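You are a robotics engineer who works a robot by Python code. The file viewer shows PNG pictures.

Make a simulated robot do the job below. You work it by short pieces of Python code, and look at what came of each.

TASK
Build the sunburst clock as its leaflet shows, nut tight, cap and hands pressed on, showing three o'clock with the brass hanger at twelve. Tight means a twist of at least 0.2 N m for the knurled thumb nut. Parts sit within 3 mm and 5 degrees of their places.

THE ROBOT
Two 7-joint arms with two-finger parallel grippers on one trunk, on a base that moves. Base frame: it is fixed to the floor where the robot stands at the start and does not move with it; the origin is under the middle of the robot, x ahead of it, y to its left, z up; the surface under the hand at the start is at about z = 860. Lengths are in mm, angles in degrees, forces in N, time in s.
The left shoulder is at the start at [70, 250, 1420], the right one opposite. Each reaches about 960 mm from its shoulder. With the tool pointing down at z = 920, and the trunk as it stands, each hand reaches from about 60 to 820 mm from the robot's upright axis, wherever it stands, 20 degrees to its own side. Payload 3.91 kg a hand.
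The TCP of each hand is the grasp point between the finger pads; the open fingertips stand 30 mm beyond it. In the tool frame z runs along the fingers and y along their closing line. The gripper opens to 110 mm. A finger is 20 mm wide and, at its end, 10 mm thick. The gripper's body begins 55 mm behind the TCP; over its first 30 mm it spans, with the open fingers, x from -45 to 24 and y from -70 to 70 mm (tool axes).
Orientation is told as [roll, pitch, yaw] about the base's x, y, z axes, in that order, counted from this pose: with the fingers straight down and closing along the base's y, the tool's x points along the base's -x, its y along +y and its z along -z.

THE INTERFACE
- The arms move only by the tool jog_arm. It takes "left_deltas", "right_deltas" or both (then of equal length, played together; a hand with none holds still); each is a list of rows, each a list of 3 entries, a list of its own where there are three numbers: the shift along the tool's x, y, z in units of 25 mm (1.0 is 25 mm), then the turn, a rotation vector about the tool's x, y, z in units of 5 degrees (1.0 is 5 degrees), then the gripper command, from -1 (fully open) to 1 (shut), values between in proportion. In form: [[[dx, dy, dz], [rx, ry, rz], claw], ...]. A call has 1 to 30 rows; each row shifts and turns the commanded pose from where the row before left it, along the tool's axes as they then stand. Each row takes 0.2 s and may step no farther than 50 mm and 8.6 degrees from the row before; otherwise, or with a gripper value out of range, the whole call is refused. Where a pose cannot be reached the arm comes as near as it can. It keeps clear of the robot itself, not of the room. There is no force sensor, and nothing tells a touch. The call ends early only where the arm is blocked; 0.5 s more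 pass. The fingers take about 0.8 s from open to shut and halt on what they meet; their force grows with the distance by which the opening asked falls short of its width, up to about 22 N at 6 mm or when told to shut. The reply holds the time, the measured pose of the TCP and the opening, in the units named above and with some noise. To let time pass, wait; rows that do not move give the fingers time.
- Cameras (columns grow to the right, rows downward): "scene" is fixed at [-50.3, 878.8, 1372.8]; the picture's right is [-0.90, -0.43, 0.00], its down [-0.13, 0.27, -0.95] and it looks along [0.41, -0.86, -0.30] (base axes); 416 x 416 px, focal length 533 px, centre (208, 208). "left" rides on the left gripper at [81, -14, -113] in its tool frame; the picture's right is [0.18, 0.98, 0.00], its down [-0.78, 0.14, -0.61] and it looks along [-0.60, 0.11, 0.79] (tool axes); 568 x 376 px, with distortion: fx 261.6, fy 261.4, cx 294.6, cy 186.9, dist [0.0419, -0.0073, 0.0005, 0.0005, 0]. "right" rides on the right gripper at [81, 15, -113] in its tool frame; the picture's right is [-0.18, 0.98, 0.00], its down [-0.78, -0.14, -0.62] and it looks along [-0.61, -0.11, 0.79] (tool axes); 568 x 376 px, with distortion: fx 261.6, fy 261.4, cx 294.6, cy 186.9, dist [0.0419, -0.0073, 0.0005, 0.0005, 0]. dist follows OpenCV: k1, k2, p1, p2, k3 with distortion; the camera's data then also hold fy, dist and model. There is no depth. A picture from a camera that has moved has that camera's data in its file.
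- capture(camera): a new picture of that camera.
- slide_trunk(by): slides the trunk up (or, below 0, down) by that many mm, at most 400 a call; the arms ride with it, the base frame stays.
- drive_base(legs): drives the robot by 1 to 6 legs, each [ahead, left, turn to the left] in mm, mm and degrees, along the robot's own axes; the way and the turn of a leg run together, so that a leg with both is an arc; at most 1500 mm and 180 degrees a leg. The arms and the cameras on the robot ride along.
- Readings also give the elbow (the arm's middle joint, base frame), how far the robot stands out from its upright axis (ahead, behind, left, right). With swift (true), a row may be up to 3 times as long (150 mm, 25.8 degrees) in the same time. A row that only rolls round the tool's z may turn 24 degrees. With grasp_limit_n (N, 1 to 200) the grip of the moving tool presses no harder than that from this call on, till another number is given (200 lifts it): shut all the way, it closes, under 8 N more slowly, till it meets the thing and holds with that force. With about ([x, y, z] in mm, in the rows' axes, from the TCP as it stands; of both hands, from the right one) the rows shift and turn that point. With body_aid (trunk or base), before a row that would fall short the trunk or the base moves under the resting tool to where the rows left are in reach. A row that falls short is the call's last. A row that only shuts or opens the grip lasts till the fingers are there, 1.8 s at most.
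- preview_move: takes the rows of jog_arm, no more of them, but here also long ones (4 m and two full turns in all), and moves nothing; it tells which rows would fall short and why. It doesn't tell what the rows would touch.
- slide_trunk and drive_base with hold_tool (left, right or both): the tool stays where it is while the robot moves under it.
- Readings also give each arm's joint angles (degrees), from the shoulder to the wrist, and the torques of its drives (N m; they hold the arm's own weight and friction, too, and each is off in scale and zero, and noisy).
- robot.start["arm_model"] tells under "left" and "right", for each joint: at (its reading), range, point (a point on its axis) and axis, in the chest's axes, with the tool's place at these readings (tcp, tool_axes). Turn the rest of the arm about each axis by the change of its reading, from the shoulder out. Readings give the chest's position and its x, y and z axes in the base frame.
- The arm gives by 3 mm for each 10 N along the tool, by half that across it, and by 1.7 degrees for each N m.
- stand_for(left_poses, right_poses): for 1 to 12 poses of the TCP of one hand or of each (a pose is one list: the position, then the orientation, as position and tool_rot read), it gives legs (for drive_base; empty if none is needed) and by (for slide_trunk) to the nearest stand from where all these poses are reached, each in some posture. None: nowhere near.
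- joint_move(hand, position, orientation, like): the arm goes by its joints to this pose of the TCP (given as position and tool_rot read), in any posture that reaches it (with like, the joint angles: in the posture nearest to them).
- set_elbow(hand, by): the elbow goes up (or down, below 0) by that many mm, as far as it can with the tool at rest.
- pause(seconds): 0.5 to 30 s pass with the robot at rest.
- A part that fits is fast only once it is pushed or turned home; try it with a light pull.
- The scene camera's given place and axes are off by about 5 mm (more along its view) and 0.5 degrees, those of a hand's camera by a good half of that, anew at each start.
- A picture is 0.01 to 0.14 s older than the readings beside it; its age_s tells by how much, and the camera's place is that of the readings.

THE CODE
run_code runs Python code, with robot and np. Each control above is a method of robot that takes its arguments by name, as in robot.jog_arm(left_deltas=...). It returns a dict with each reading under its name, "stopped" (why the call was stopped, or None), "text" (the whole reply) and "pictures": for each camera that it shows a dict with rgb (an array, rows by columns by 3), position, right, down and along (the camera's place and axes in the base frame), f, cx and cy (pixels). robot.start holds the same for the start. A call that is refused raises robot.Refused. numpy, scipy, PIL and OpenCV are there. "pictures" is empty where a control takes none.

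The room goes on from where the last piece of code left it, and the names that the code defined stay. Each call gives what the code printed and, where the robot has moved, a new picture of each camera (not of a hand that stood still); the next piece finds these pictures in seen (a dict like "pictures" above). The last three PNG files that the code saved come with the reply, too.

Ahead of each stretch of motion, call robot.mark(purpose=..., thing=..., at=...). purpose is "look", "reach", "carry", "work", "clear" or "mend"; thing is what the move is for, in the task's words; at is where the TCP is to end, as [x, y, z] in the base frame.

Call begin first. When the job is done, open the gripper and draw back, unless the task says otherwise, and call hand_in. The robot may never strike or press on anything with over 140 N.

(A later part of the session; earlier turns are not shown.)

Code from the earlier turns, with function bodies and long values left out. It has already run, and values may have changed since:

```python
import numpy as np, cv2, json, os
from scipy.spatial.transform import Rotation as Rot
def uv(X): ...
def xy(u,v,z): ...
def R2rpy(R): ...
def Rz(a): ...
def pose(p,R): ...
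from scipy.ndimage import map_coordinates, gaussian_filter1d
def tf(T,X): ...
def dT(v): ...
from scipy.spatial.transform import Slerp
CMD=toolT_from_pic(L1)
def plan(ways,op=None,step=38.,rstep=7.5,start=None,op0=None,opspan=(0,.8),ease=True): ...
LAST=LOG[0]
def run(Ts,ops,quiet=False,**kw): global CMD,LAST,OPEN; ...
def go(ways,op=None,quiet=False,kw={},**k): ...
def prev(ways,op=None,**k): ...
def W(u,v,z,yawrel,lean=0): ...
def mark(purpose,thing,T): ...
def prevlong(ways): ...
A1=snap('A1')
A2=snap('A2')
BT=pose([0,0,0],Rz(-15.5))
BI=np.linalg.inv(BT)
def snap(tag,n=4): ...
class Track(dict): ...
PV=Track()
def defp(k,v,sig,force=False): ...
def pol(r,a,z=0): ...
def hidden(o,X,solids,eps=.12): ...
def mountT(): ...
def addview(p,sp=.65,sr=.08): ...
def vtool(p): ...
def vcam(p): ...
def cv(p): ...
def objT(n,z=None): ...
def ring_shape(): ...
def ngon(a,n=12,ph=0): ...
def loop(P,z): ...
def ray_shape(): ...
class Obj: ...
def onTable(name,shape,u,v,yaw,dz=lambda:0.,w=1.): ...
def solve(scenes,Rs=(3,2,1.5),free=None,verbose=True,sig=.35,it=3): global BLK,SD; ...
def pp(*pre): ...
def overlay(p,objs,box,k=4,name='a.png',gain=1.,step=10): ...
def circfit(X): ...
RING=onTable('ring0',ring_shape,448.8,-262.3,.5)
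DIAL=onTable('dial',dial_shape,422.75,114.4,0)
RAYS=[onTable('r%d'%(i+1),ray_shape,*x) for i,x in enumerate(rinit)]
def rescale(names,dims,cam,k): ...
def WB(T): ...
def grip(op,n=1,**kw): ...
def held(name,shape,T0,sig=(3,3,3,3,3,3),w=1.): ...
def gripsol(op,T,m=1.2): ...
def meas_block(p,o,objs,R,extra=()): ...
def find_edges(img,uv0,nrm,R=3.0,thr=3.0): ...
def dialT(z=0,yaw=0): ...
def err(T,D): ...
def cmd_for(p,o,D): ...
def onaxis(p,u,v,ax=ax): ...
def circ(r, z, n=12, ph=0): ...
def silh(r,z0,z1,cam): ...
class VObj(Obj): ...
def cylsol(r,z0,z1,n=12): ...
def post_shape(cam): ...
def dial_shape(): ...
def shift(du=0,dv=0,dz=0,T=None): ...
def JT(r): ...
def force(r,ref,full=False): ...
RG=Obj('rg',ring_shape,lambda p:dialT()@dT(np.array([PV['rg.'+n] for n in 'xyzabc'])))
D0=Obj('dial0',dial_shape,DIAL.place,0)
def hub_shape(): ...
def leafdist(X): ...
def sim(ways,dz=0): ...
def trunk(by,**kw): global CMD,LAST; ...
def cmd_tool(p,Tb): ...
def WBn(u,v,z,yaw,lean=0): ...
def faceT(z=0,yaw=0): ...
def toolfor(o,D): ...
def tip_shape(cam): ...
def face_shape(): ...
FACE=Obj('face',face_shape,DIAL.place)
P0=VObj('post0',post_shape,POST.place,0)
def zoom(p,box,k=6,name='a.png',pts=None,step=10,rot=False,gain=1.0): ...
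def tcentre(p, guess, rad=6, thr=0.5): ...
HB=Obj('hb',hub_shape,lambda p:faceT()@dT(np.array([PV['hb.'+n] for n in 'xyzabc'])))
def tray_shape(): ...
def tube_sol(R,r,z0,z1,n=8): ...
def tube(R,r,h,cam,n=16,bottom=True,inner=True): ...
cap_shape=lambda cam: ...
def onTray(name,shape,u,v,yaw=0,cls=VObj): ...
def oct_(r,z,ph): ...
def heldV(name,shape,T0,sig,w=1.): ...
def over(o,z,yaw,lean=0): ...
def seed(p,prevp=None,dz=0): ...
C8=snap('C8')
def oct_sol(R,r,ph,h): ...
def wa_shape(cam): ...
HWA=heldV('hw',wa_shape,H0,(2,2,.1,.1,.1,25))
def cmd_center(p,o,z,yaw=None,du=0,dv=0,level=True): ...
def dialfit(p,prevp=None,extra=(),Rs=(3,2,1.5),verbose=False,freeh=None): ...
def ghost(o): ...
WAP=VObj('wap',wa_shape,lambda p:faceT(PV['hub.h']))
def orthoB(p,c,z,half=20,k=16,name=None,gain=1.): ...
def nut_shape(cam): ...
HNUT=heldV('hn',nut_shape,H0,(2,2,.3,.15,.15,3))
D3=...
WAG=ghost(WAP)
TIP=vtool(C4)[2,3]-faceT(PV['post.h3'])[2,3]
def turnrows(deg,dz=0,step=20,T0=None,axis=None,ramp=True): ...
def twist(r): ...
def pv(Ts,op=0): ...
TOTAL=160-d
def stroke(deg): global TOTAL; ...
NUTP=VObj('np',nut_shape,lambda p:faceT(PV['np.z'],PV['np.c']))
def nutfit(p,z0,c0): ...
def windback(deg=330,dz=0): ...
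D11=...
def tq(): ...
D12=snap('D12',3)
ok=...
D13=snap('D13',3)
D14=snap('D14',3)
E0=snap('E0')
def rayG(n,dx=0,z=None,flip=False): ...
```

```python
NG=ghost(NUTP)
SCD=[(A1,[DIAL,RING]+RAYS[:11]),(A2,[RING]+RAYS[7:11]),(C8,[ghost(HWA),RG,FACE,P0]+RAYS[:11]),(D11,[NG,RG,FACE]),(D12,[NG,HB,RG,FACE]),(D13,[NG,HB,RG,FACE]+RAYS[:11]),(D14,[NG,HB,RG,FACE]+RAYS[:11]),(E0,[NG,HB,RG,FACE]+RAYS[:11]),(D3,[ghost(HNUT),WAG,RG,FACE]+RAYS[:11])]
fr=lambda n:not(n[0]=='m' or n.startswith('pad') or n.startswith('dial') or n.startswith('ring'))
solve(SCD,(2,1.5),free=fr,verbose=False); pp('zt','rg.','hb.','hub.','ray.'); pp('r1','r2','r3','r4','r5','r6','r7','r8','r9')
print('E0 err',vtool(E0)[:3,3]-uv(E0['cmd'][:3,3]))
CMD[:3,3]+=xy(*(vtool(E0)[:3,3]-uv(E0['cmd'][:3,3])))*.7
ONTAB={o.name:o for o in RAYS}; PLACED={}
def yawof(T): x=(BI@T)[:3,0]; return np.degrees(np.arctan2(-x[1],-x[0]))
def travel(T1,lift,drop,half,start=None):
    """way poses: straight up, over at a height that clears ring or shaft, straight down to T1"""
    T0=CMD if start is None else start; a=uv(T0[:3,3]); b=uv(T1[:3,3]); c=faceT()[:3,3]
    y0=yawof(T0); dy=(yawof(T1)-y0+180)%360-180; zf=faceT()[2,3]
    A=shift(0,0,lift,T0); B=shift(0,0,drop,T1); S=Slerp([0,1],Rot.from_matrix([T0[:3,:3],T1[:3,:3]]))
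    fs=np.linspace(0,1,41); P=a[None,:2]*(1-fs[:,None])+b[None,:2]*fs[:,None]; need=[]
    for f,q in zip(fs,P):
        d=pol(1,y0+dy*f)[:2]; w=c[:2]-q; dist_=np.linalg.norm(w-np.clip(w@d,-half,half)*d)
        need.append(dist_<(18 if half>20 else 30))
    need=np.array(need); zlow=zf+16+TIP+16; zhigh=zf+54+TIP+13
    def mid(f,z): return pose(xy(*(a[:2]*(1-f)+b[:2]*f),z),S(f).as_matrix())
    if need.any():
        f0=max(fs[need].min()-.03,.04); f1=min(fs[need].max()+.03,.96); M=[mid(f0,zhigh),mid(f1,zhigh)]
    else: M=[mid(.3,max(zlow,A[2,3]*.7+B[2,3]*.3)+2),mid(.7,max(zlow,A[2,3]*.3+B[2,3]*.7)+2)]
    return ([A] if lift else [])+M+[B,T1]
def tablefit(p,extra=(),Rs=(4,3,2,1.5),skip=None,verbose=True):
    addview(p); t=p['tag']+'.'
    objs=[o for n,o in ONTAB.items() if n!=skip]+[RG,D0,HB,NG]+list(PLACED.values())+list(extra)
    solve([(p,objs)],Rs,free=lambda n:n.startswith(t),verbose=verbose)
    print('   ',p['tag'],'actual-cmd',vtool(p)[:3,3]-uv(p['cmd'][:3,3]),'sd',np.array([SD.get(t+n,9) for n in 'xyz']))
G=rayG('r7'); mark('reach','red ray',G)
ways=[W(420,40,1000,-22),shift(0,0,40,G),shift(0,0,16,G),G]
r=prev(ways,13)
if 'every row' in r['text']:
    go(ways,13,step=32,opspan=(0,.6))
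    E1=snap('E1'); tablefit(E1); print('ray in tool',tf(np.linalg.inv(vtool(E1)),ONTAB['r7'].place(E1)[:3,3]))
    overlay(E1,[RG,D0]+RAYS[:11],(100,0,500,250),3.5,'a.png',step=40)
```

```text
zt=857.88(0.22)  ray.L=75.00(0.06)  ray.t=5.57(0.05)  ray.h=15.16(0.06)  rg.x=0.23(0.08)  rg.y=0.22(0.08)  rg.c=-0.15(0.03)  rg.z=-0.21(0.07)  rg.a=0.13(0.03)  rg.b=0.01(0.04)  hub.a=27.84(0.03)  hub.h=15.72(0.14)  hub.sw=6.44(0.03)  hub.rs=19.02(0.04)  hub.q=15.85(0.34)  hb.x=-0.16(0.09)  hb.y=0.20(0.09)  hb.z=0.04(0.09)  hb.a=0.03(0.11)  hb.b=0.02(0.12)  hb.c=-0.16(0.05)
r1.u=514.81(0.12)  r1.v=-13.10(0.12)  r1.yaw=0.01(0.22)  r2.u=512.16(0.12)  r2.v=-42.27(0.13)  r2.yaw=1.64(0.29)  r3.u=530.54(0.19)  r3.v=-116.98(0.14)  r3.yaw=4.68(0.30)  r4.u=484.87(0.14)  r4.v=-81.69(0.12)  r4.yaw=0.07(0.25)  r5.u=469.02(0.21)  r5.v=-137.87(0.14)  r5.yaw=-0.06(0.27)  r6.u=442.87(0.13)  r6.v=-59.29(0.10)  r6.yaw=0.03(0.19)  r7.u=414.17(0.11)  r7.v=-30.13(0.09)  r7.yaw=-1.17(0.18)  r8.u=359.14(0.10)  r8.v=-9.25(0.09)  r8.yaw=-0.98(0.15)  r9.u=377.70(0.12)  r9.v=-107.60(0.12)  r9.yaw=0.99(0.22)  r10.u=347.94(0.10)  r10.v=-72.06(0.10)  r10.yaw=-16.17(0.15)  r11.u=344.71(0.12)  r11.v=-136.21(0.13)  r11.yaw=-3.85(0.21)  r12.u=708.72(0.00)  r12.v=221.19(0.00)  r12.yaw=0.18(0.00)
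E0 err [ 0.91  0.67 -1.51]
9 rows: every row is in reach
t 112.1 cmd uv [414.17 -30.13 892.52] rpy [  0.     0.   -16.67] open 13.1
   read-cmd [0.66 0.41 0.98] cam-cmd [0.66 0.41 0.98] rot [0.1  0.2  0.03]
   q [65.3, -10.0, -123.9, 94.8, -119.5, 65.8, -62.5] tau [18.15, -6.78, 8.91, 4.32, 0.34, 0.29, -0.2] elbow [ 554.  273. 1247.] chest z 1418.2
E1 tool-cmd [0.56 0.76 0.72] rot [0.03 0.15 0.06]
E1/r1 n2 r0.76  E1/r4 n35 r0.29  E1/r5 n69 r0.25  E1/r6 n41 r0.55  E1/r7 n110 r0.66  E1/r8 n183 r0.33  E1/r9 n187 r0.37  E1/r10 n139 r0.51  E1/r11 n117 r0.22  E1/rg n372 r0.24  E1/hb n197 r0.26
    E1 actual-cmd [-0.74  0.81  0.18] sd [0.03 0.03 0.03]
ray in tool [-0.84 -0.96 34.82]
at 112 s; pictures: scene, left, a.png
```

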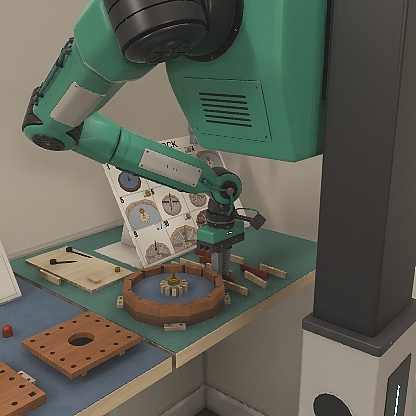

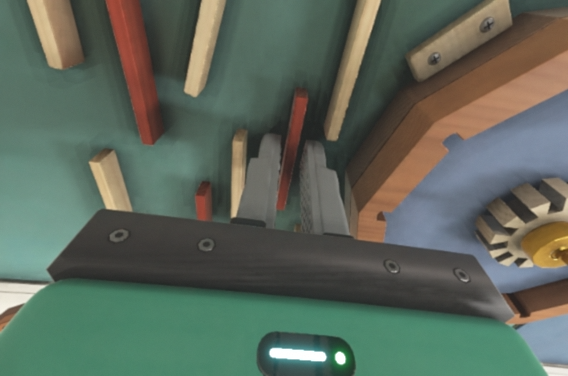

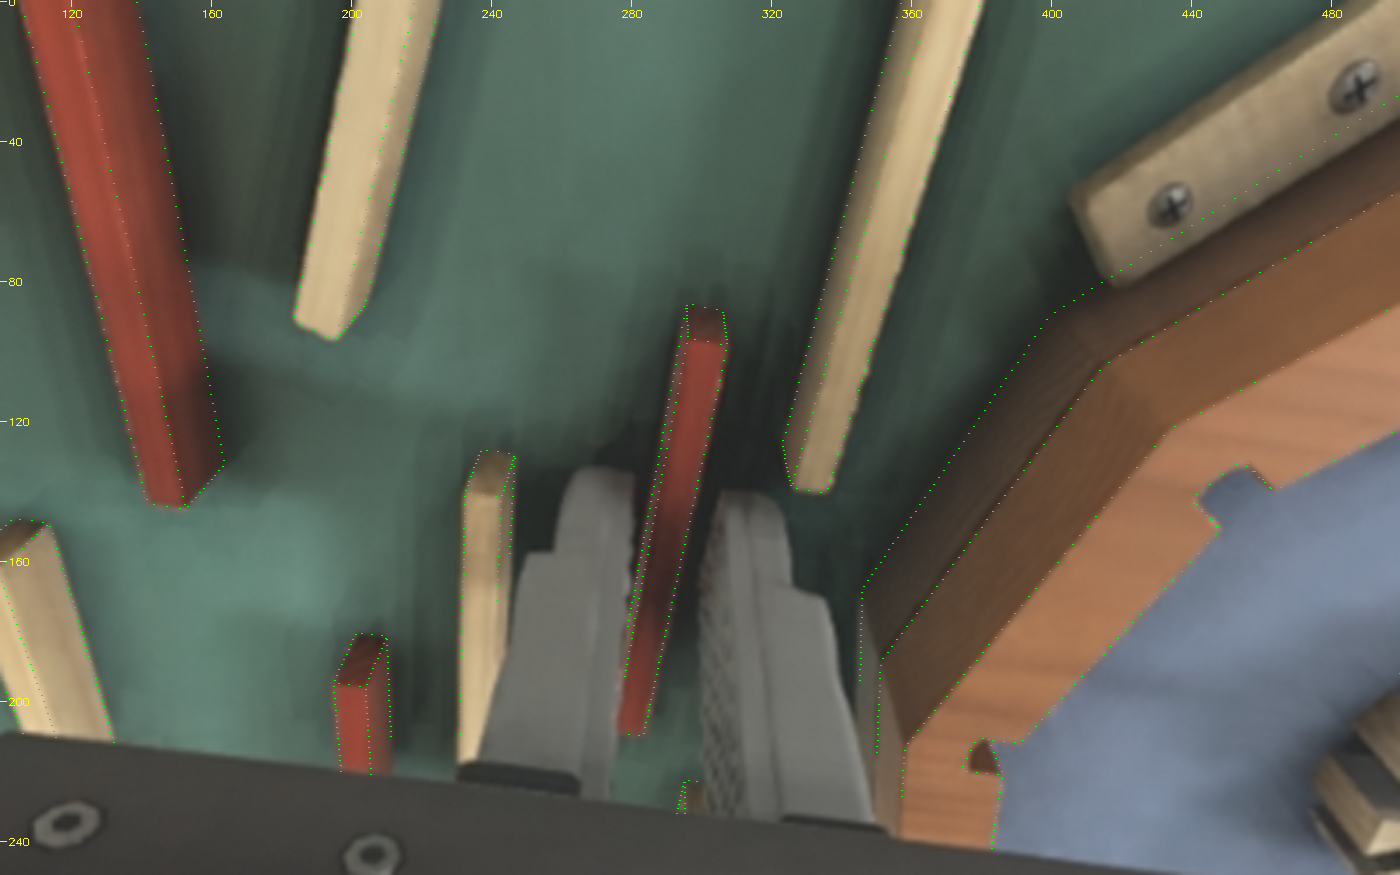

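```python
import inspect
grip(0)
E2=snap('E2'); addview(E2); seed(E2,E1)
H0=np.linalg.inv(vtool(E1))@ONTAB['r7'].place(E1); print(H0)
H0[1,3]=0
HR=held('hr7',ray_shape,H0,(1.5,.3,.5,.3,.5,.5))
tablefit(E2,skip='r7',Rs=(3,2,1.5))
solve([(E2,[HR]+[ghost(o) for n,o in ONTAB.items() if n!='r7'])],(3,2,1.5),free=lambda n:n.startswith('hr7.'))
pp('hr7'); print(HR.rel())
overlay(E2,[HR,RG,HB]+[o for n,o in ONTAB.items() if n!='r7'],(150,60,450,376),3,'a.png')
```

```text
t 112.7 cmd uv [414.17 -30.13 892.52] rpy [  0.     0.   -16.67] open 5.1
   read-cmd [-0.47 -0.    0.38] cam-cmd [-0.47 -0.    0.38] rot [-0.    0.2   0.03]
   q [65.3, -10.1, -123.8, 94.6, -119.3, 65.8, -62.6] tau [17.7, -5.66, 8.69, 5.02, 0.34, 0.18, -0.18] elbow [ 554.  273. 1247.] chest z 1418.2
E2 tool-cmd [-0.1  -0.07 -0.21] rot [-0.04  0.21  0.03]
[[-1.   -0.    0.   -0.84]
 [-0.    1.    0.   -0.96]
 [-0.    0.   -1.   34.82]
 [ 0.    0.    0.    1.  ]]
E2/r4 n38 r0.37  E2/r5 n69 r0.27  E2/r6 n75 r0.35  E2/r8 n182 r0.37  E2/r9 n188 r0.32  E2/r10 n140 r0.51  E2/r11 n115 r0.22  E2/rg n387 r0.25  E2/hb n195 r0.23
    E2 actual-cmd [-0.33 -0.09  0.  ] sd [0.03 0.03 0.03]
E2/hr7 n53 r0.37
hr7.x=0.29(0.26)  hr7.y=-0.10(0.15)  hr7.z=0.11(0.49)  hr7.a=-0.11(0.27)  hr7.b=0.28(0.43)  hr7.c=-0.16(0.27)
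[[-1.   -0.   -0.   -1.13]
 [-0.    1.    0.01 -0.1 ]
 [ 0.    0.01 -1.   34.7 ]
 [ 0.    0.    0.    1.  ]]
at 113 s; pictures: scene, left, a.png
```

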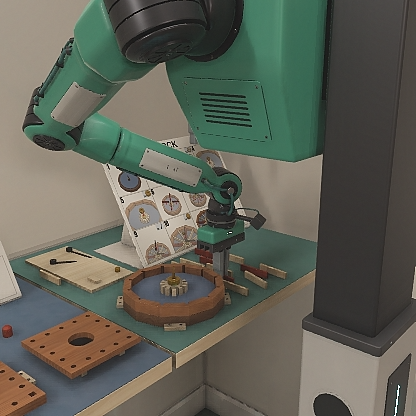

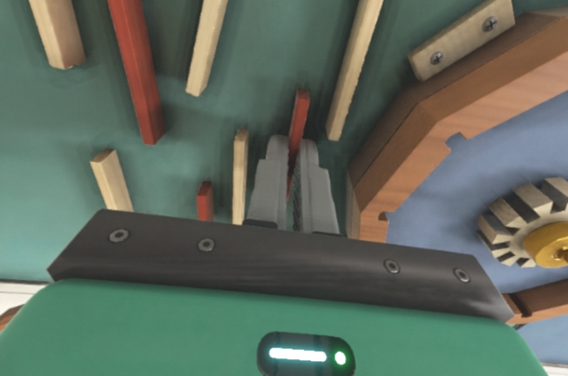

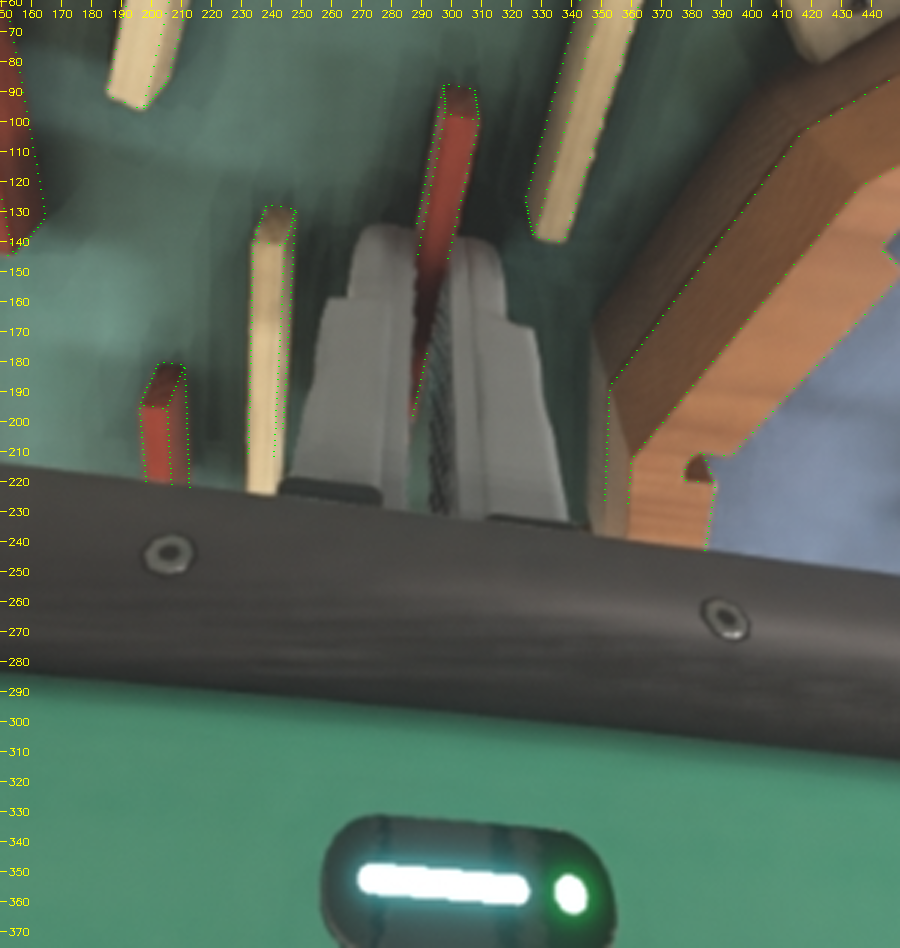

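```python
def slotD(al,yaw,z=0):
    """bench pose of a ray lying in the slots at angle al, z above the face; its x points as the tool's yaw does"""
    Th,Tr=HB.place(None),RG.place(None)
    a=(Th@np.r_[pol(PV['hub.rs'],al),1])[:3]; b=(Tr@np.r_[pol(PV['ring.rs'],al),1])[:3]
    c=(a+b)/2; y=np.degrees(np.arctan2(*(b-a)[1::-1]))
    if abs((y-yaw+180)%360-180)>90: y+=180
    return pose([c[0],c[1],faceT(z)[2,3]],Rz(y))
def enderr(p,o,al,yaw):
    D=slotD(al,yaw); E=np.linalg.inv(D)@o.place(p); s=1 if abs((al-yaw+180)%360-180)<90 else -1
    h=(E@[-s*37.5,0,0,1])[:3]; r=(E@[s*37.5,0,0,1])[:3]
    print('   ray vs slot: along %.2f | hub end lat %.2f z %.2f | ring end lat %.2f z %.2f | rot'%(E[0,3],h[1],h[2],r[1],r[2]),err(o.place(p),D)[3:]); return E
print(slotD(270,90))
T1=toolfor(HR,slotD(270,90,18.2)); print(uv(T1[:3,3]),yawof(T1),R2rpy(T1[:3,:3]))
def flat(T):
    p=uv(T[:3,3]); return W(p[0],p[1],p[2],yawof(T))
def levelfor(o,D):
    """upright tool pose that brings the held part's origin and heading to D"""
    T=BI@flat(toolfor(o,D)); T[:3,3]=D[:3,3]-T[:3,:3]@o.rel()[:3,3]; return BT@T
T1=levelfor(HR,slotD(270,90,18.2))
ways=travel(T1,40,10,37.5)
for w in ways: print(uv(w[:3,3]),round(yawof(w),1))
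r=prev(ways); sim(ways)
```

```text
[[ -0.    -1.     0.   422.28]
 [  1.    -0.     0.    56.58]
 [  0.     0.     1.   885.3 ]
 [  0.     0.     0.     1.  ]]
[422.42  55.37 938.2 ] 90.44524766496716 [ 0.38 -0.13 74.95]
[414.17 -30.13 932.52] -1.2
[416.58  -4.46 951.15] 26.3
[419.78  29.77 951.15] 63.0
[422.19  55.45 948.2 ] 90.4
[422.19  55.45 938.2 ] 90.4
15 rows: every row is in reach
 sim [  69.   -9. -121.   99. -117.   68.  -62.] 0.0 elbow [ 566.  275. 1267.] wrist [ 414.  -30. 1123.] forearm to leaflets [259. 304.] wrist [185. 435.]
 sim [  67.   -4. -117.  105. -120.   73.  -35.] 0.0 elbow [ 568.  314. 1256.] wrist [ 417.   -4. 1141.] forearm to leaflets [267. 295.] wrist [191. 418.]
 sim [  62.    4. -112.  109. -125.   79.   -3.] 0.0 elbow [ 554.  365. 1224.] wrist [ 420.   30. 1141.] forearm to leaflets [272. 290.] wrist [188. 391.]
 sim [  57.    9. -109.  112. -129.   83.   21.] 0.0 elbow [ 536.  403. 1198.] wrist [ 422.   55. 1138.] forearm to leaflets [276. 294.] wrist [185. 371.]
 sim [  57.    9. -109.  110. -130.   82.   21.] 0.0 elbow [ 533.  403. 1194.] wrist [ 422.   55. 1128.] forearm to leaflets [272. 294.] wrist [180. 368.]
at 113 s; pictures: scene
```

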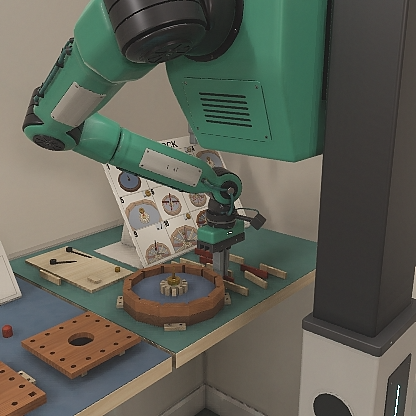

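```python
mark('carry','red ray',shift(0,0,-18,T1))
go(ways); FREE=[LAST]
E3=snap('E3'); addview(E3); seed(E3,E2)
dialfit(E3,None,[NG,ghost(HR),D0],Rs=(5,3,2,1.5),verbose=True)
solve([(E3,[HR,ghost(HB),ghost(RG)])],(2,1.5),free=lambda n:n.startswith('hr7.')); pp('hr7')
print(vtool(E3)[:3,3]-uv(CMD[:3,3])); enderr(E3,HR,270,90)
overlay(E3,[HR,RG,HB],(200,30,400,250),5,'a.png')
```

```text
t 116.1 cmd uv [422.19  55.45 938.2 ] rpy [ 0.    0.   74.95] open 5.1
   read-cmd [-0.95 -0.89 -0.  ] cam-cmd [-0.95 -0.89 -0.  ] rot [-0.2  -0.1  -0.05]
   q [55.7, 9.2, -108.6, 110.8, -130.6, 82.7, 20.6] tau [16.41, -4.41, 7.46, 7.2, 0.21, 0.17, -0.14] elbow [ 531.  406. 1194.] chest z 1418.6
E3 tool-cmd [-0.5  -0.5  -0.59] rot [-0.13 -0.05 -0.01]
E3/hb n5 r0.96  E3/rg n501 r0.29  E3/face n76 r0.43
E3/hr7 n55 r0.57
hr7.x=-0.02(0.32)  hr7.y=-0.06(0.15)  hr7.z=0.07(0.49)  hr7.a=0.04(0.27)  hr7.b=0.13(0.48)  hr7.c=-0.15(0.28)
[-0.21 -0.64 -0.09]
   ray vs slot: along -0.83 | hub end lat 0.34 z 18.20 | ring end lat 0.30 z 17.93 | rot [-0.11 -0.2   0.03]
at 116 s; pictures: scene, left, a.png
```

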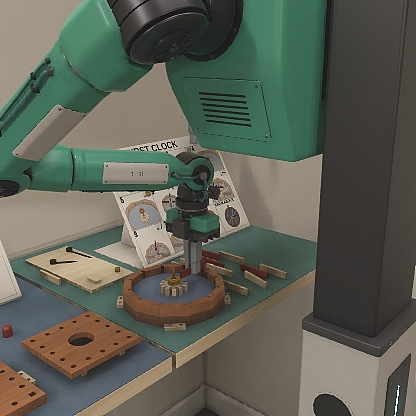

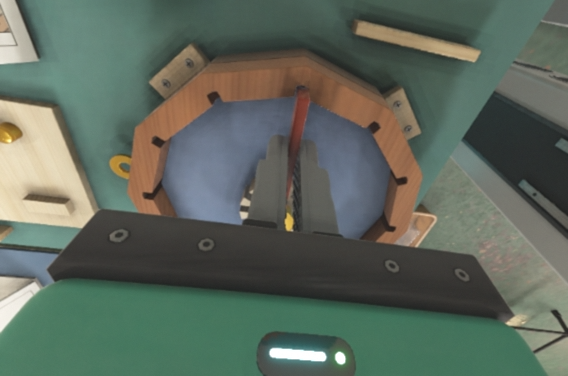

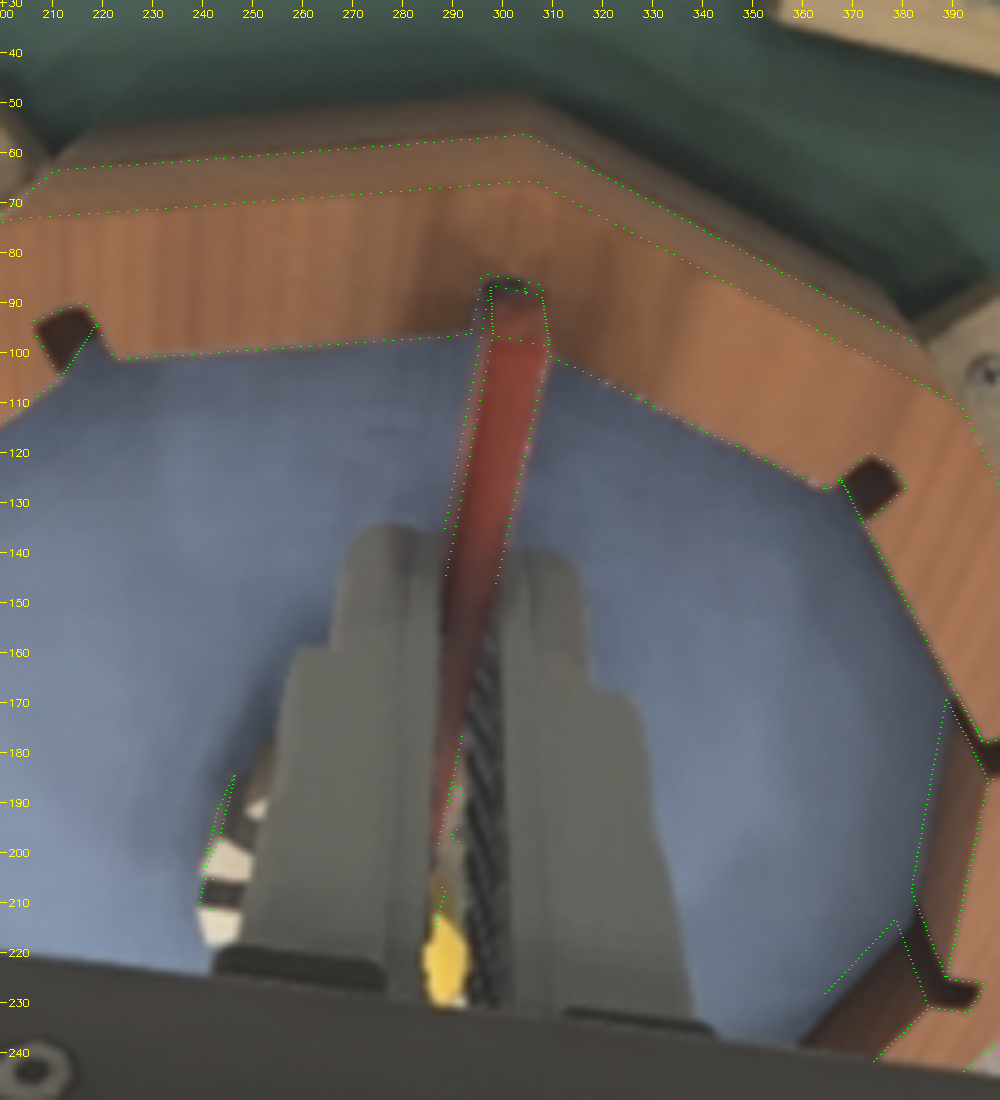

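```python
def corr(p,o,al,yaw,z):
    """pure shift of the command that centres the held ray on its slots at height z"""
    D=slotD(al,yaw,z); E=np.linalg.inv(D)@o.place(p); s=1 if abs((al-yaw+180)%360-180)<90 else -1
    e=(E@[-s*8,0,0,1])[:3]; e[0]=E[0,3]; e[2]=E[2,3]; d=-D[:3,:3]@e
    return shift(*d,p['cmd'])
T=corr(E3,HR,270,90,12.5); print(uv(T[:3,3]))
run([shift(0,0,4.9,T),shift(0,0,3.4,T),shift(0,0,1.6,T),T],[0]*4)
print(force(LAST,FREE)[0])
E4=snap('E4'); dialfit(E4,E3,[NG,ghost(HR),D0],verbose=True)
solve([(E4,[HR,ghost(HB),ghost(RG)])],(2,1.5),free=lambda n:n.startswith('hr7.')); pp('hr7')
print(vtool(E4)[:3,3]-uv(CMD[:3,3])); enderr(E4,HR,270,90)
overlay(E4,[HR,RG,HB],(230,50,370,240),6,'a.png')
```

```text
[422.51  56.28 932.64]
t 117.4 cmd uv [422.51  56.28 932.64] rpy [ 0.    0.   74.95] open 5.1
   read-cmd [-0.95  0.13  0.76] cam-cmd [-0.95  0.13  0.76] rot [-0.1  -0.1   0.05]
   q [55.4, 9.3, -109.0, 110.3, -131.1, 82.2, 20.2] tau [16.25, -3.83, 7.51, 7.71, 0.26, 0.05, -0.17] elbow [ 527.  407. 1188.] chest z 1418.6
[ 0.4   0.17 -0.15]
E4 tool-cmd [ 0.01  0.51 -0.05] rot [-0.05 -0.12  0.11]
E4/rg n513 r0.34  E4/face n76 r0.49
E4/hr7 n52 r0.68
hr7.x=-0.46(0.28)  hr7.y=-0.09(0.15)  hr7.z=0.10(0.49)  hr7.a=-0.01(0.27)  hr7.b=0.40(0.47)  hr7.c=0.03(0.30)
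[-0.16 -0.58  0.12]
   ray vs slot: along -0.35 | hub end lat -0.03 z 12.73 | ring end lat -0.19 z 12.75 | rot [-0.21  0.01  0.12]
at 117 s; pictures: scene, left, a.png
```

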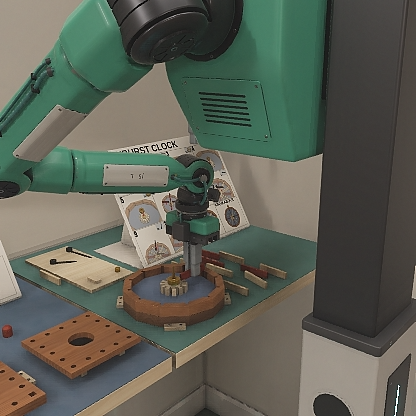

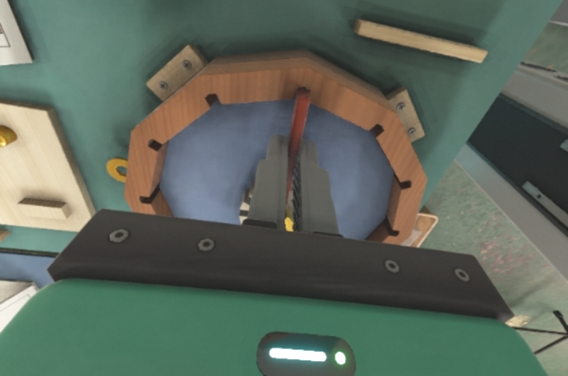

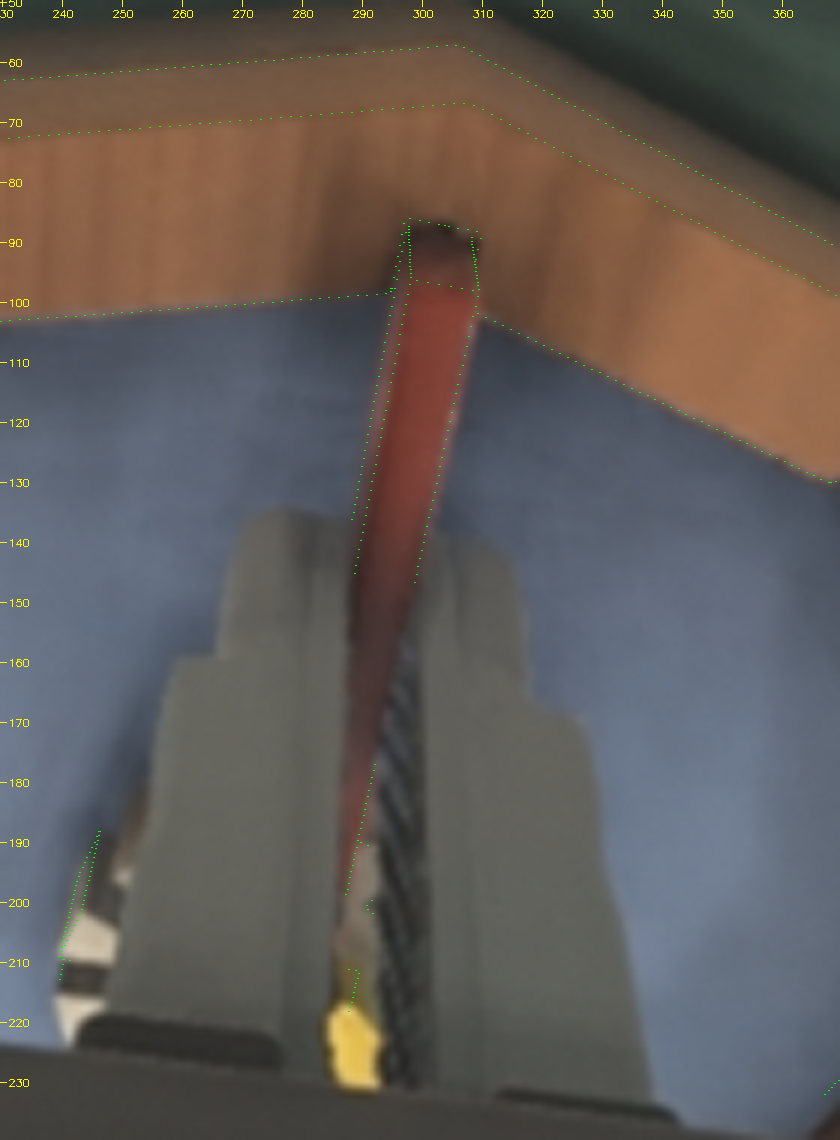

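```python
FREE=[LAST]
T=shift(0,0,-13.5)
run([shift(0,0,8.5,T),shift(0,0,3.5,T),shift(0,0,.8,T),T],[0]*4)
print(force(LAST,FREE)[0])
E5=snap('E5'); dialfit(E5,E4,[NG,ghost(HR),D0],verbose=True)
solve([(E5,[HR,ghost(HB),ghost(RG)])],(2,1.5),free=lambda n:n.startswith('hr7.')); pp('hr7')
print(vtool(E5)[:3,3]-uv(CMD[:3,3])); enderr(E5,HR,270,90)
overlay(E5,[HR,RG,HB],(230,50,370,240),6,'a.png')
```

```text
t 118.5 cmd uv [422.51  56.28 919.14] rpy [ 0.    0.   74.95] open 5.1
   read-cmd [0.55 0.34 0.16] cam-cmd [0.55 0.34 0.16] rot [-0.2  -0.1   0.05]
   q [54.5, 9.3, -109.7, 108.6, -132.0, 80.8, 19.6] tau [16.41, -3.62, 7.83, 7.13, 0.26, 0.0, -0.15] elbow [ 523.  405. 1183.] chest z 1418.6
[-0.32  0.28  0.63]
E5 tool-cmd [ 0.61 -0.35 -0.22] rot [-0.12 -0.09  0.14]
E5/rg n526 r0.32  E5/face n66 r0.46
E5/hr7 n39 r0.72
hr7.x=-1.07(0.32)  hr7.y=-0.01(0.15)  hr7.z=0.04(0.49)  hr7.a=-0.12(0.28)  hr7.b=-0.04(0.49)  hr7.c=0.13(0.34)
[ 0.09 -0.36  0.04]
   ray vs slot: along -0.77 | hub end lat -0.12 z -0.65 | ring end lat -0.36 z -1.15 | rot [-0.25 -0.38  0.18]
at 118 s; pictures: scene, left, a.png
```

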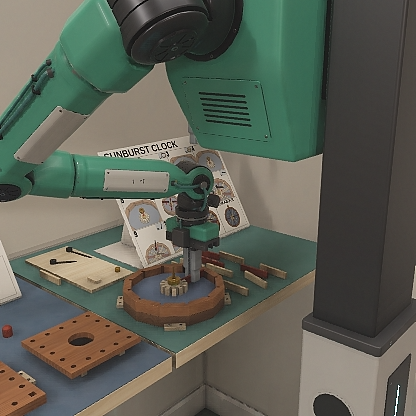

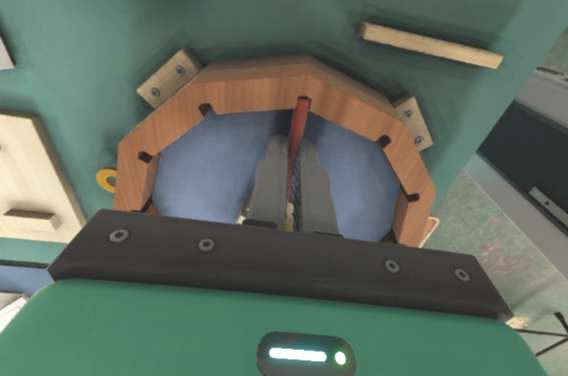

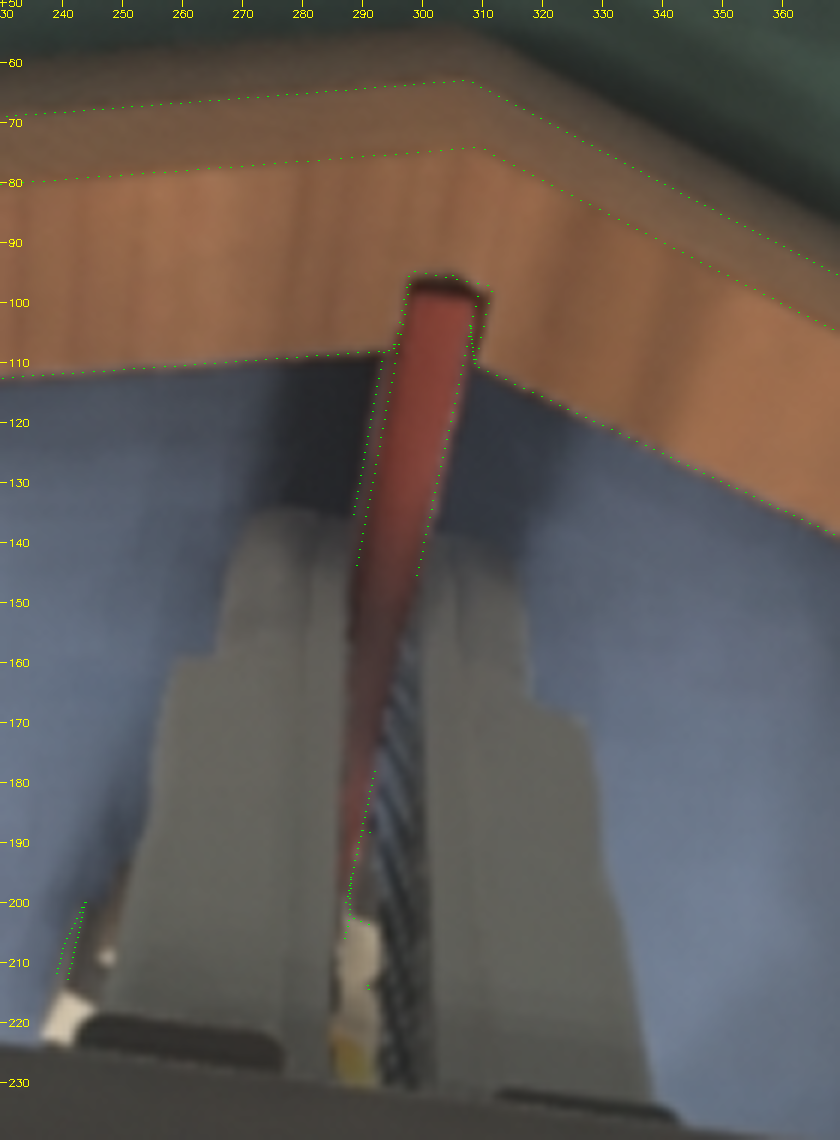

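```python
def hmap(P,m=3.,skip=None):
    c=faceT()[:3,3]; zf=c[2]; r=np.linalg.norm(P[:,:2]-c[:2],axis=1); h=np.full(len(P),PV['zt'])
    for cond,z in [(r<128+m,PV['zt']+14),(r<106+m,zf+15.6),(r<87-m,zf),(r<29+m,zf+15.8),(r<18+m,zf+27.5),(r<5+m,zf+53.5)]: h[cond]=z
    for n,o in list(ONTAB.items())+list(PLACED.items()):
        if n==skip: continue
        T=o.place(None); Q=(P-T[:3,3])@T[:3,:3]; k=(abs(Q[:,0])<37.5+m)&(abs(Q[:,1])<2.8+m); h[k]=np.maximum(h[k],T[2,3]+15.3)
    return h
def clearance(Ts,op,o=None,skip=None,m=2.5):
    """least height of fingertips and held ray over things, on the smoothed path, away from its two ends"""
    A=[CMD]+list(Ts); n=len(A); P=np.array([uv(a[:3,3]) for a in A]); Y=np.unwrap(np.radians([yawof(a) for a in A]))
    t=np.arange(-1,n+1,.1); F=np.stack([np.interp(t,np.arange(n),x) for x in list(P.T)+[Y]],1); out=[]
    tips=np.array([[x,g*(op/2+y),TIP] for x in(-10,0,10) for y in(0,5,10) for g in(-1,1)])
    if o is not None: tips=np.vstack([tips,[(o.rel()@[x,y,0,1])[:3] for x in np.linspace(-37.5,37.5,16) for y in(-2.8,2.8)]])
    for G in (F,gaussian_filter1d(F,5,axis=0,mode='nearest')):
        for q in G:
            if min(np.linalg.norm(q[:2]-P[i,:2])+abs(q[3]-Y[i])*40 for i in (0,-1))<.3: continue
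            T=WBn(q[0],q[1],q[2],np.degrees(q[3])); X=tips@T[:3,:3].T+T[:3,3]; out.append((np.min(X[:,2]-hmap(X,m,skip)),*q[:3]))
    out=np.array(out); return out[out[:,0].argmin()].round(1)
def release(n,al,yaw,what,rise=22):
    T=shift(0,0,rise); mark('clear',what,T)
    run([CMD.copy(),shift(0,0,rise*.3),shift(0,0,rise*.8),T],[13]*4,quiet=True)
    D=slotD(al,yaw); nm='p'+n
    for k,sg in zip('xyzabc',(1,.5,1,1,1,.6)): defp(nm+'.'+k,0,sg,True)
    PLACED[n]=Obj(nm,ray_shape,lambda p:D@dT(np.array([PV[nm+'.'+k] for k in 'xyzabc']))); print('t',LAST['time'],'open',LAST['left_opening'])
del ONTAB['r7']
release('r7',270,90,'red ray')
E6=snap('E6'); dialfit(E6,E5,[NG,D0]+list(PLACED.values()),verbose=True,freeh='pr7.'); pp('pr7')
overlay(E6,[PLACED['r7'],RG,HB],(230,50,370,240),6,'a.png')
G=rayG('r4'); ways=travel(G,0,25,12)
for w in ways: print(uv(w[:3,3]),round(yawof(w),1))
Ts,ops=plan(ways); print(len(Ts),pv(Ts,13),clearance(Ts,13,skip='r4'))
```

```text
t 120.2 open 13.0
E6 tool-cmd [-0.28 -0.15  1.08] rot [-0.16 -0.09  0.06]
E6/hb n16 r0.44  E6/rg n502 r0.31  E6/face n79 r0.39  E6/pr7 n97 r0.47
pr7.x=-0.54(0.45)  pr7.y=0.01(0.16)  pr7.z=1.11(0.77)  pr7.a=-0.73(0.61)  pr7.b=-1.63(0.67)  pr7.c=-0.44(0.26)
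[441.22  14.89 951.15] 63.3
[466.16 -40.3  951.15] 27.2
[484.87 -81.69 917.52] 0.1
[484.87 -81.69 892.52] 0.1
14 every row is in reach [  8.1 423.2  54.8 941.7]
at 120 s; pictures: scene, left, a.png
```

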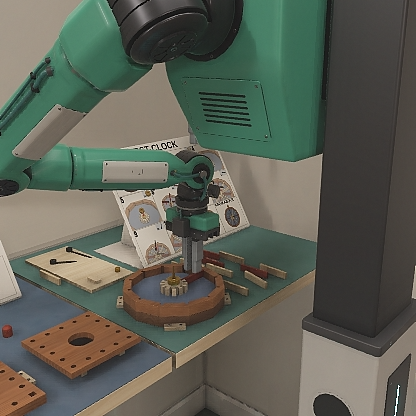

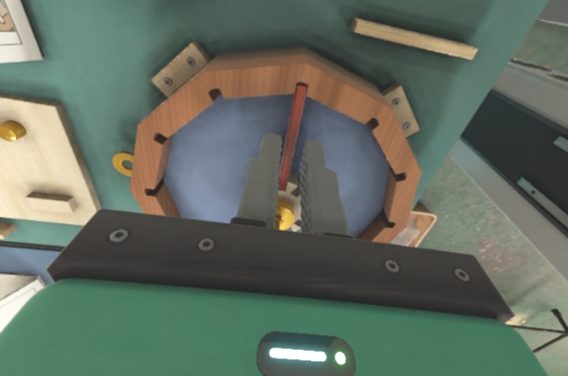

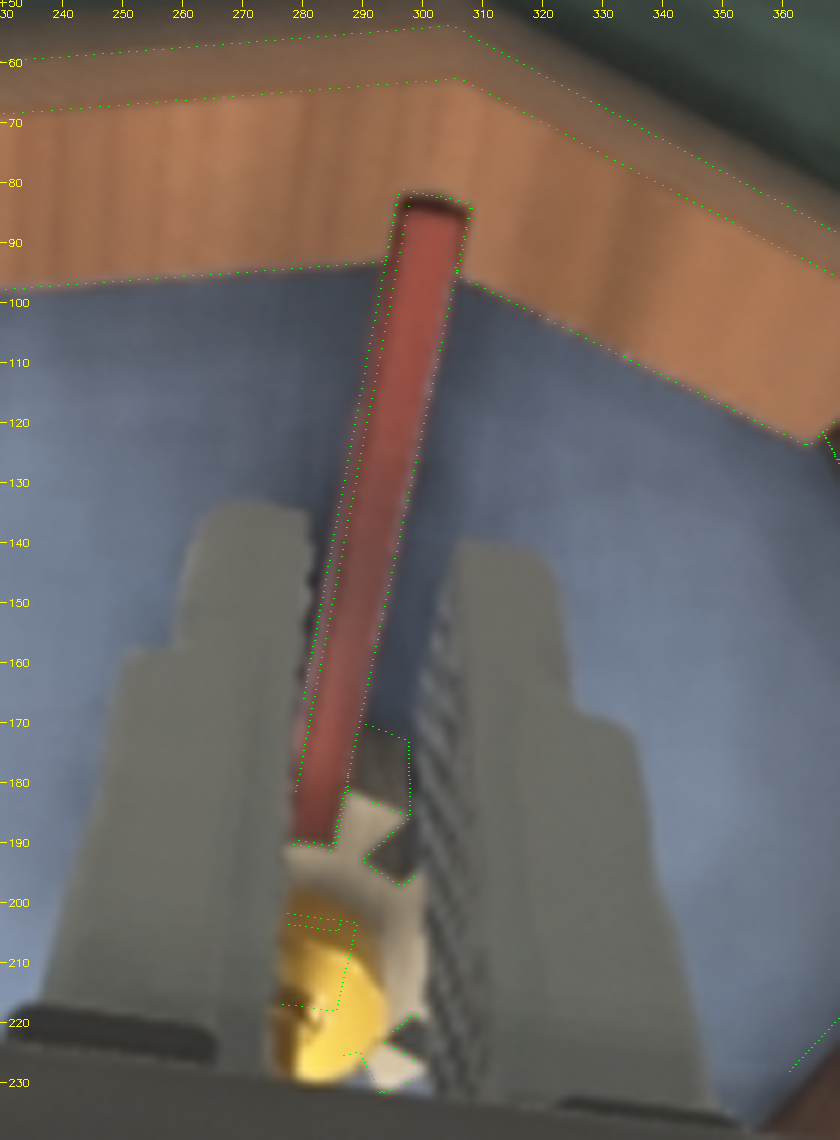

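```python
for k in 'xyzabc': PV['pr7.'+k]=0
VN=[10]
def newview():
    VN[0]+=1; return snap('F%d'%VN[0])
def reach(n,what,G=None,ways=None):
    global PK
    G=rayG(n) if G is None else G; ways=travel(G,0,25,12) if ways is None else ways; Ts,ops=plan(ways); t=pv(Ts,13); c=clearance(Ts,13,skip=n)
    print(len(Ts),t,c); assert 'every row' in t and c[0]>3
    mark('reach',what,G); run(Ts,ops,quiet=True); print('t',LAST['time'],'q',LAST['left_joint angles'])
    PK=newview(); addview(PK); seed(PK); tablefit(PK,Rs=(4,3,2,1.5))
    print('   ray in tool',(np.linalg.inv(vtool(PK))@ONTAB[n].place(PK))[:3,3])
    solve([(PK,[ONTAB[n]]+[ghost(o) for m,o in ONTAB.items() if m!=n])],(2,1.5),free=lambda k:k in(n+'.v',n+'.yaw',n+'.u')) if False else None
reach('r4','red ray')
overlay(PK,[RG,HB]+list(ONTAB.values())+list(PLACED.values()),(150,20,568,300),3,'a.png')
```

```text
14 every row is in reach [  9.3 423.4  54.4 941.8]
t 123.5 q [64.1, -13.5, -118.3, 79.6, -113.2, 65.9, -75.4]
F11 tool-cmd [0.4 0.8 1.2] rot [-0.1  -0.01  0.06]
F11/r1 n95 r0.49  F11/r2 n42 r0.35  F11/r3 n50 r0.35  F11/r4 n125 r0.49  F11/r5 n183 r0.30  F11/r6 n188 r0.38  F11/r9 n7 r1.24  F11/rg n254 r0.32
    F11 actual-cmd [-1.02 -0.3  -0.42] sd [0.04 0.03 0.06]
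   ray in tool [-1.06  0.14 34.23]
at 123 s; pictures: scene, left, a.png
```

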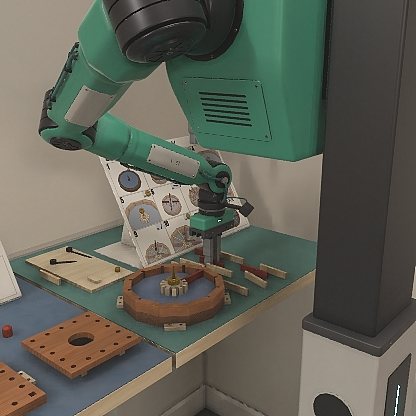

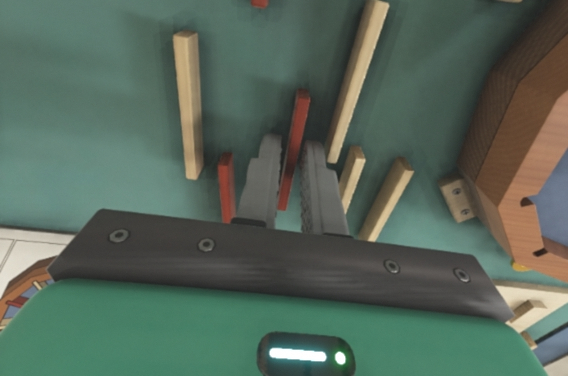

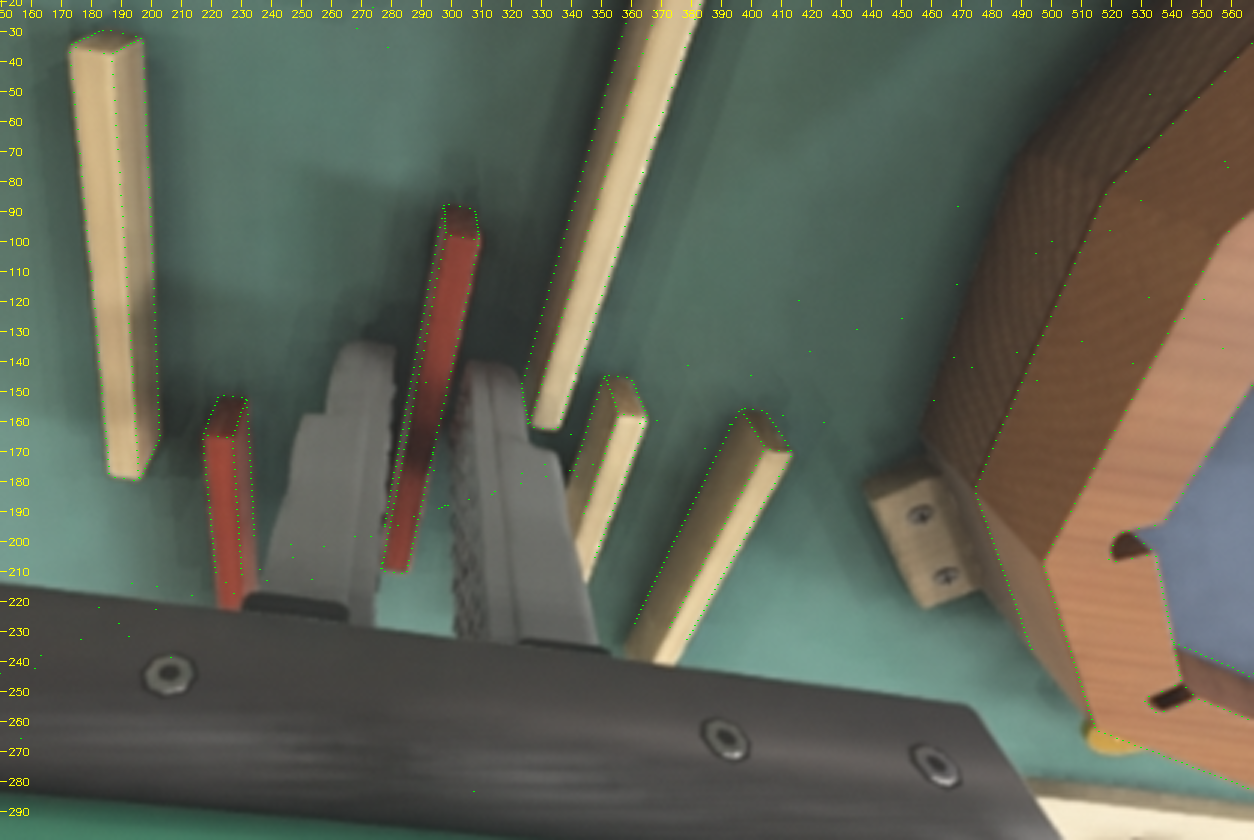

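```python
def take(n):
    global HR,PG
    grip(0,quiet=True); print('t',LAST['time'],'open',LAST['left_opening']); assert 4<LAST['left_opening']<6
    PG=newview(); addview(PG); seed(PG,PK); tablefit(PG,skip=n,Rs=(3,2,1.5),verbose=False)
    H=np.linalg.inv(vtool(PG))@ONTAB[n].place(PG); print('   in tool',H[:3,3],np.degrees(Rot.from_matrix(np.diag([-1.,1,-1])@H[:3,:3]).as_rotvec()))
    H[1,3]=-.05; b=np.degrees(Rot.from_matrix(np.diag([-1.,1,-1])@H[:3,:3]).as_rotvec())[1]
    H[:3,:3]=np.diag([-1.,1,-1])@Rot.from_euler('y',b,degrees=True).as_matrix()
    HR=held('h'+n,ray_shape,H,(.25,.15,.2,.15,.25,.2)); del ONTAB[n]
def check(p,al,yaw):
    solve([(p,[HR,ghost(HB),ghost(RG)])],(2,1.5),free=lambda k:k.startswith(HR.name+'.'),verbose=False)
    print('   held',np.array([PV[HR.name+'.'+k] for k in 'xyzabc']),'actual-cmd',vtool(p)[:3,3]-uv(CMD[:3,3]),'sd',np.array([SD0.get(p['tag']+'.'+k,9) for k in 'xyz'])); return enderr(p,HR,al,yaw)
def look(prevp=None,Rs=(3,2,1.5)):
    global SD0
    p=newview(); addview(p); seed(p,prevp); dialfit(p,None,[NG,D0]+([ghost(HR)] if HR else [])+list(PLACED.values()),Rs=Rs,verbose=True); SD0=dict(SD); return p
def carry(al,yaw,what,ways=None,lift=40):
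    global PH,FREE
    T1=levelfor(HR,slotD(al,yaw,18.4)); ways=travel(T1,lift,10,37.5) if ways is None else ways; Ts,ops=plan(ways); t=pv(Ts,0); c=clearance(Ts,5.5,HR)
    print(len(Ts),t,c); assert 'every row' in t and c[0]>3
    mark('carry',what,shift(0,0,-18.4,T1)); run(Ts,ops,quiet=True); FREE=[LAST]; print('t',LAST['time'],'open',LAST['left_opening'],'q',LAST['left_joint angles'])
    PH=look(None,(5,3,2,1.5)); check(PH,al,yaw)
take('r4'); carry(0,0,'red ray')
overlay(PH,[HR,RG,HB],(230,50,370,240),6,'a.png')
```

```text
t 124.0 open 4.9
F12 tool-cmd [0.08 1.23 1.17] rot [-0.12  0.07  0.06]
    F12 actual-cmd [-1.33  0.2  -0.45] sd [0.04 0.04 0.07]
   in tool [-1.42 -0.39 34.19] [-0.31 -0.14  0.06]
8 every row is in reach [ -6.  478.5 113.7 941.1]
Traceback (most recent call last):
  File "code95", line 21, in <module>
    take('r4'); carry(0,0,'red ray')
                ~~~~~^^^^^^^^^^^^^^^
  File "code95", line 18, in carry
    print(len(Ts),t,c); assert 'every row' in t and c[0]>3
                               ^^^^^^^^^^^^^^^^^^^^^^^^^^^
AssertionError
at 124 s; pictures: scene, left
```

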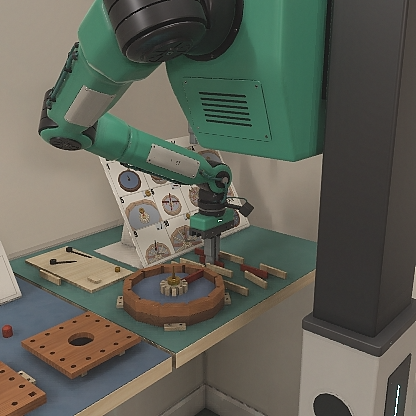

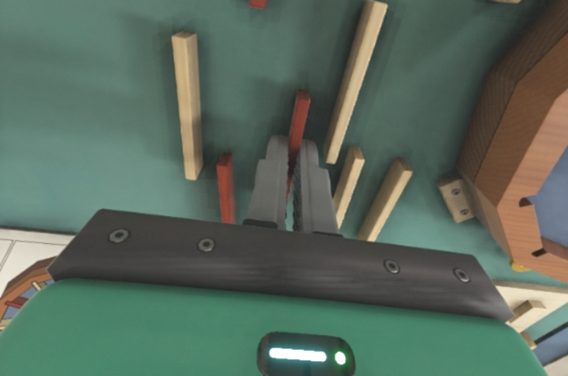

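```python
print({k:round(v,2) for k,v in PV.items() if k.split('.')[0] in ('nut','wa','np','cap')})
T1=levelfor(HR,slotD(0,0,18.4)); ways=travel(T1,40,10,37.5); Ts,ops=plan(ways)
for T in Ts: print(uv(T[:3,3]))
```

```text
{'wa.R': 12.0, 'wa.r': np.float64(5.23), 'wa.h': 1.9, 'nut.R': np.float64(12.89), 'nut.r': np.float64(5.27), 'nut.h': np.float64(9.81), 'cap.R': 6.5, 'cap.h': 9.0, 'wa.ph': np.float64(-0.03), 'np.z': np.float64(17.44), 'np.c': np.float64(-16.84)}
[484.87 -81.69 915.1 ]
[484.64 -74.76 939.92]
[483.22 -31.66 950.71]
[481.98   6.1  951.15]
[480.75  43.75 951.15]
[479.31  87.5  950.66]
[478.45 113.81 948.29]
[478.44 114.12 937.89]
at 124 s; pictures: none, as the robot has not moved
```

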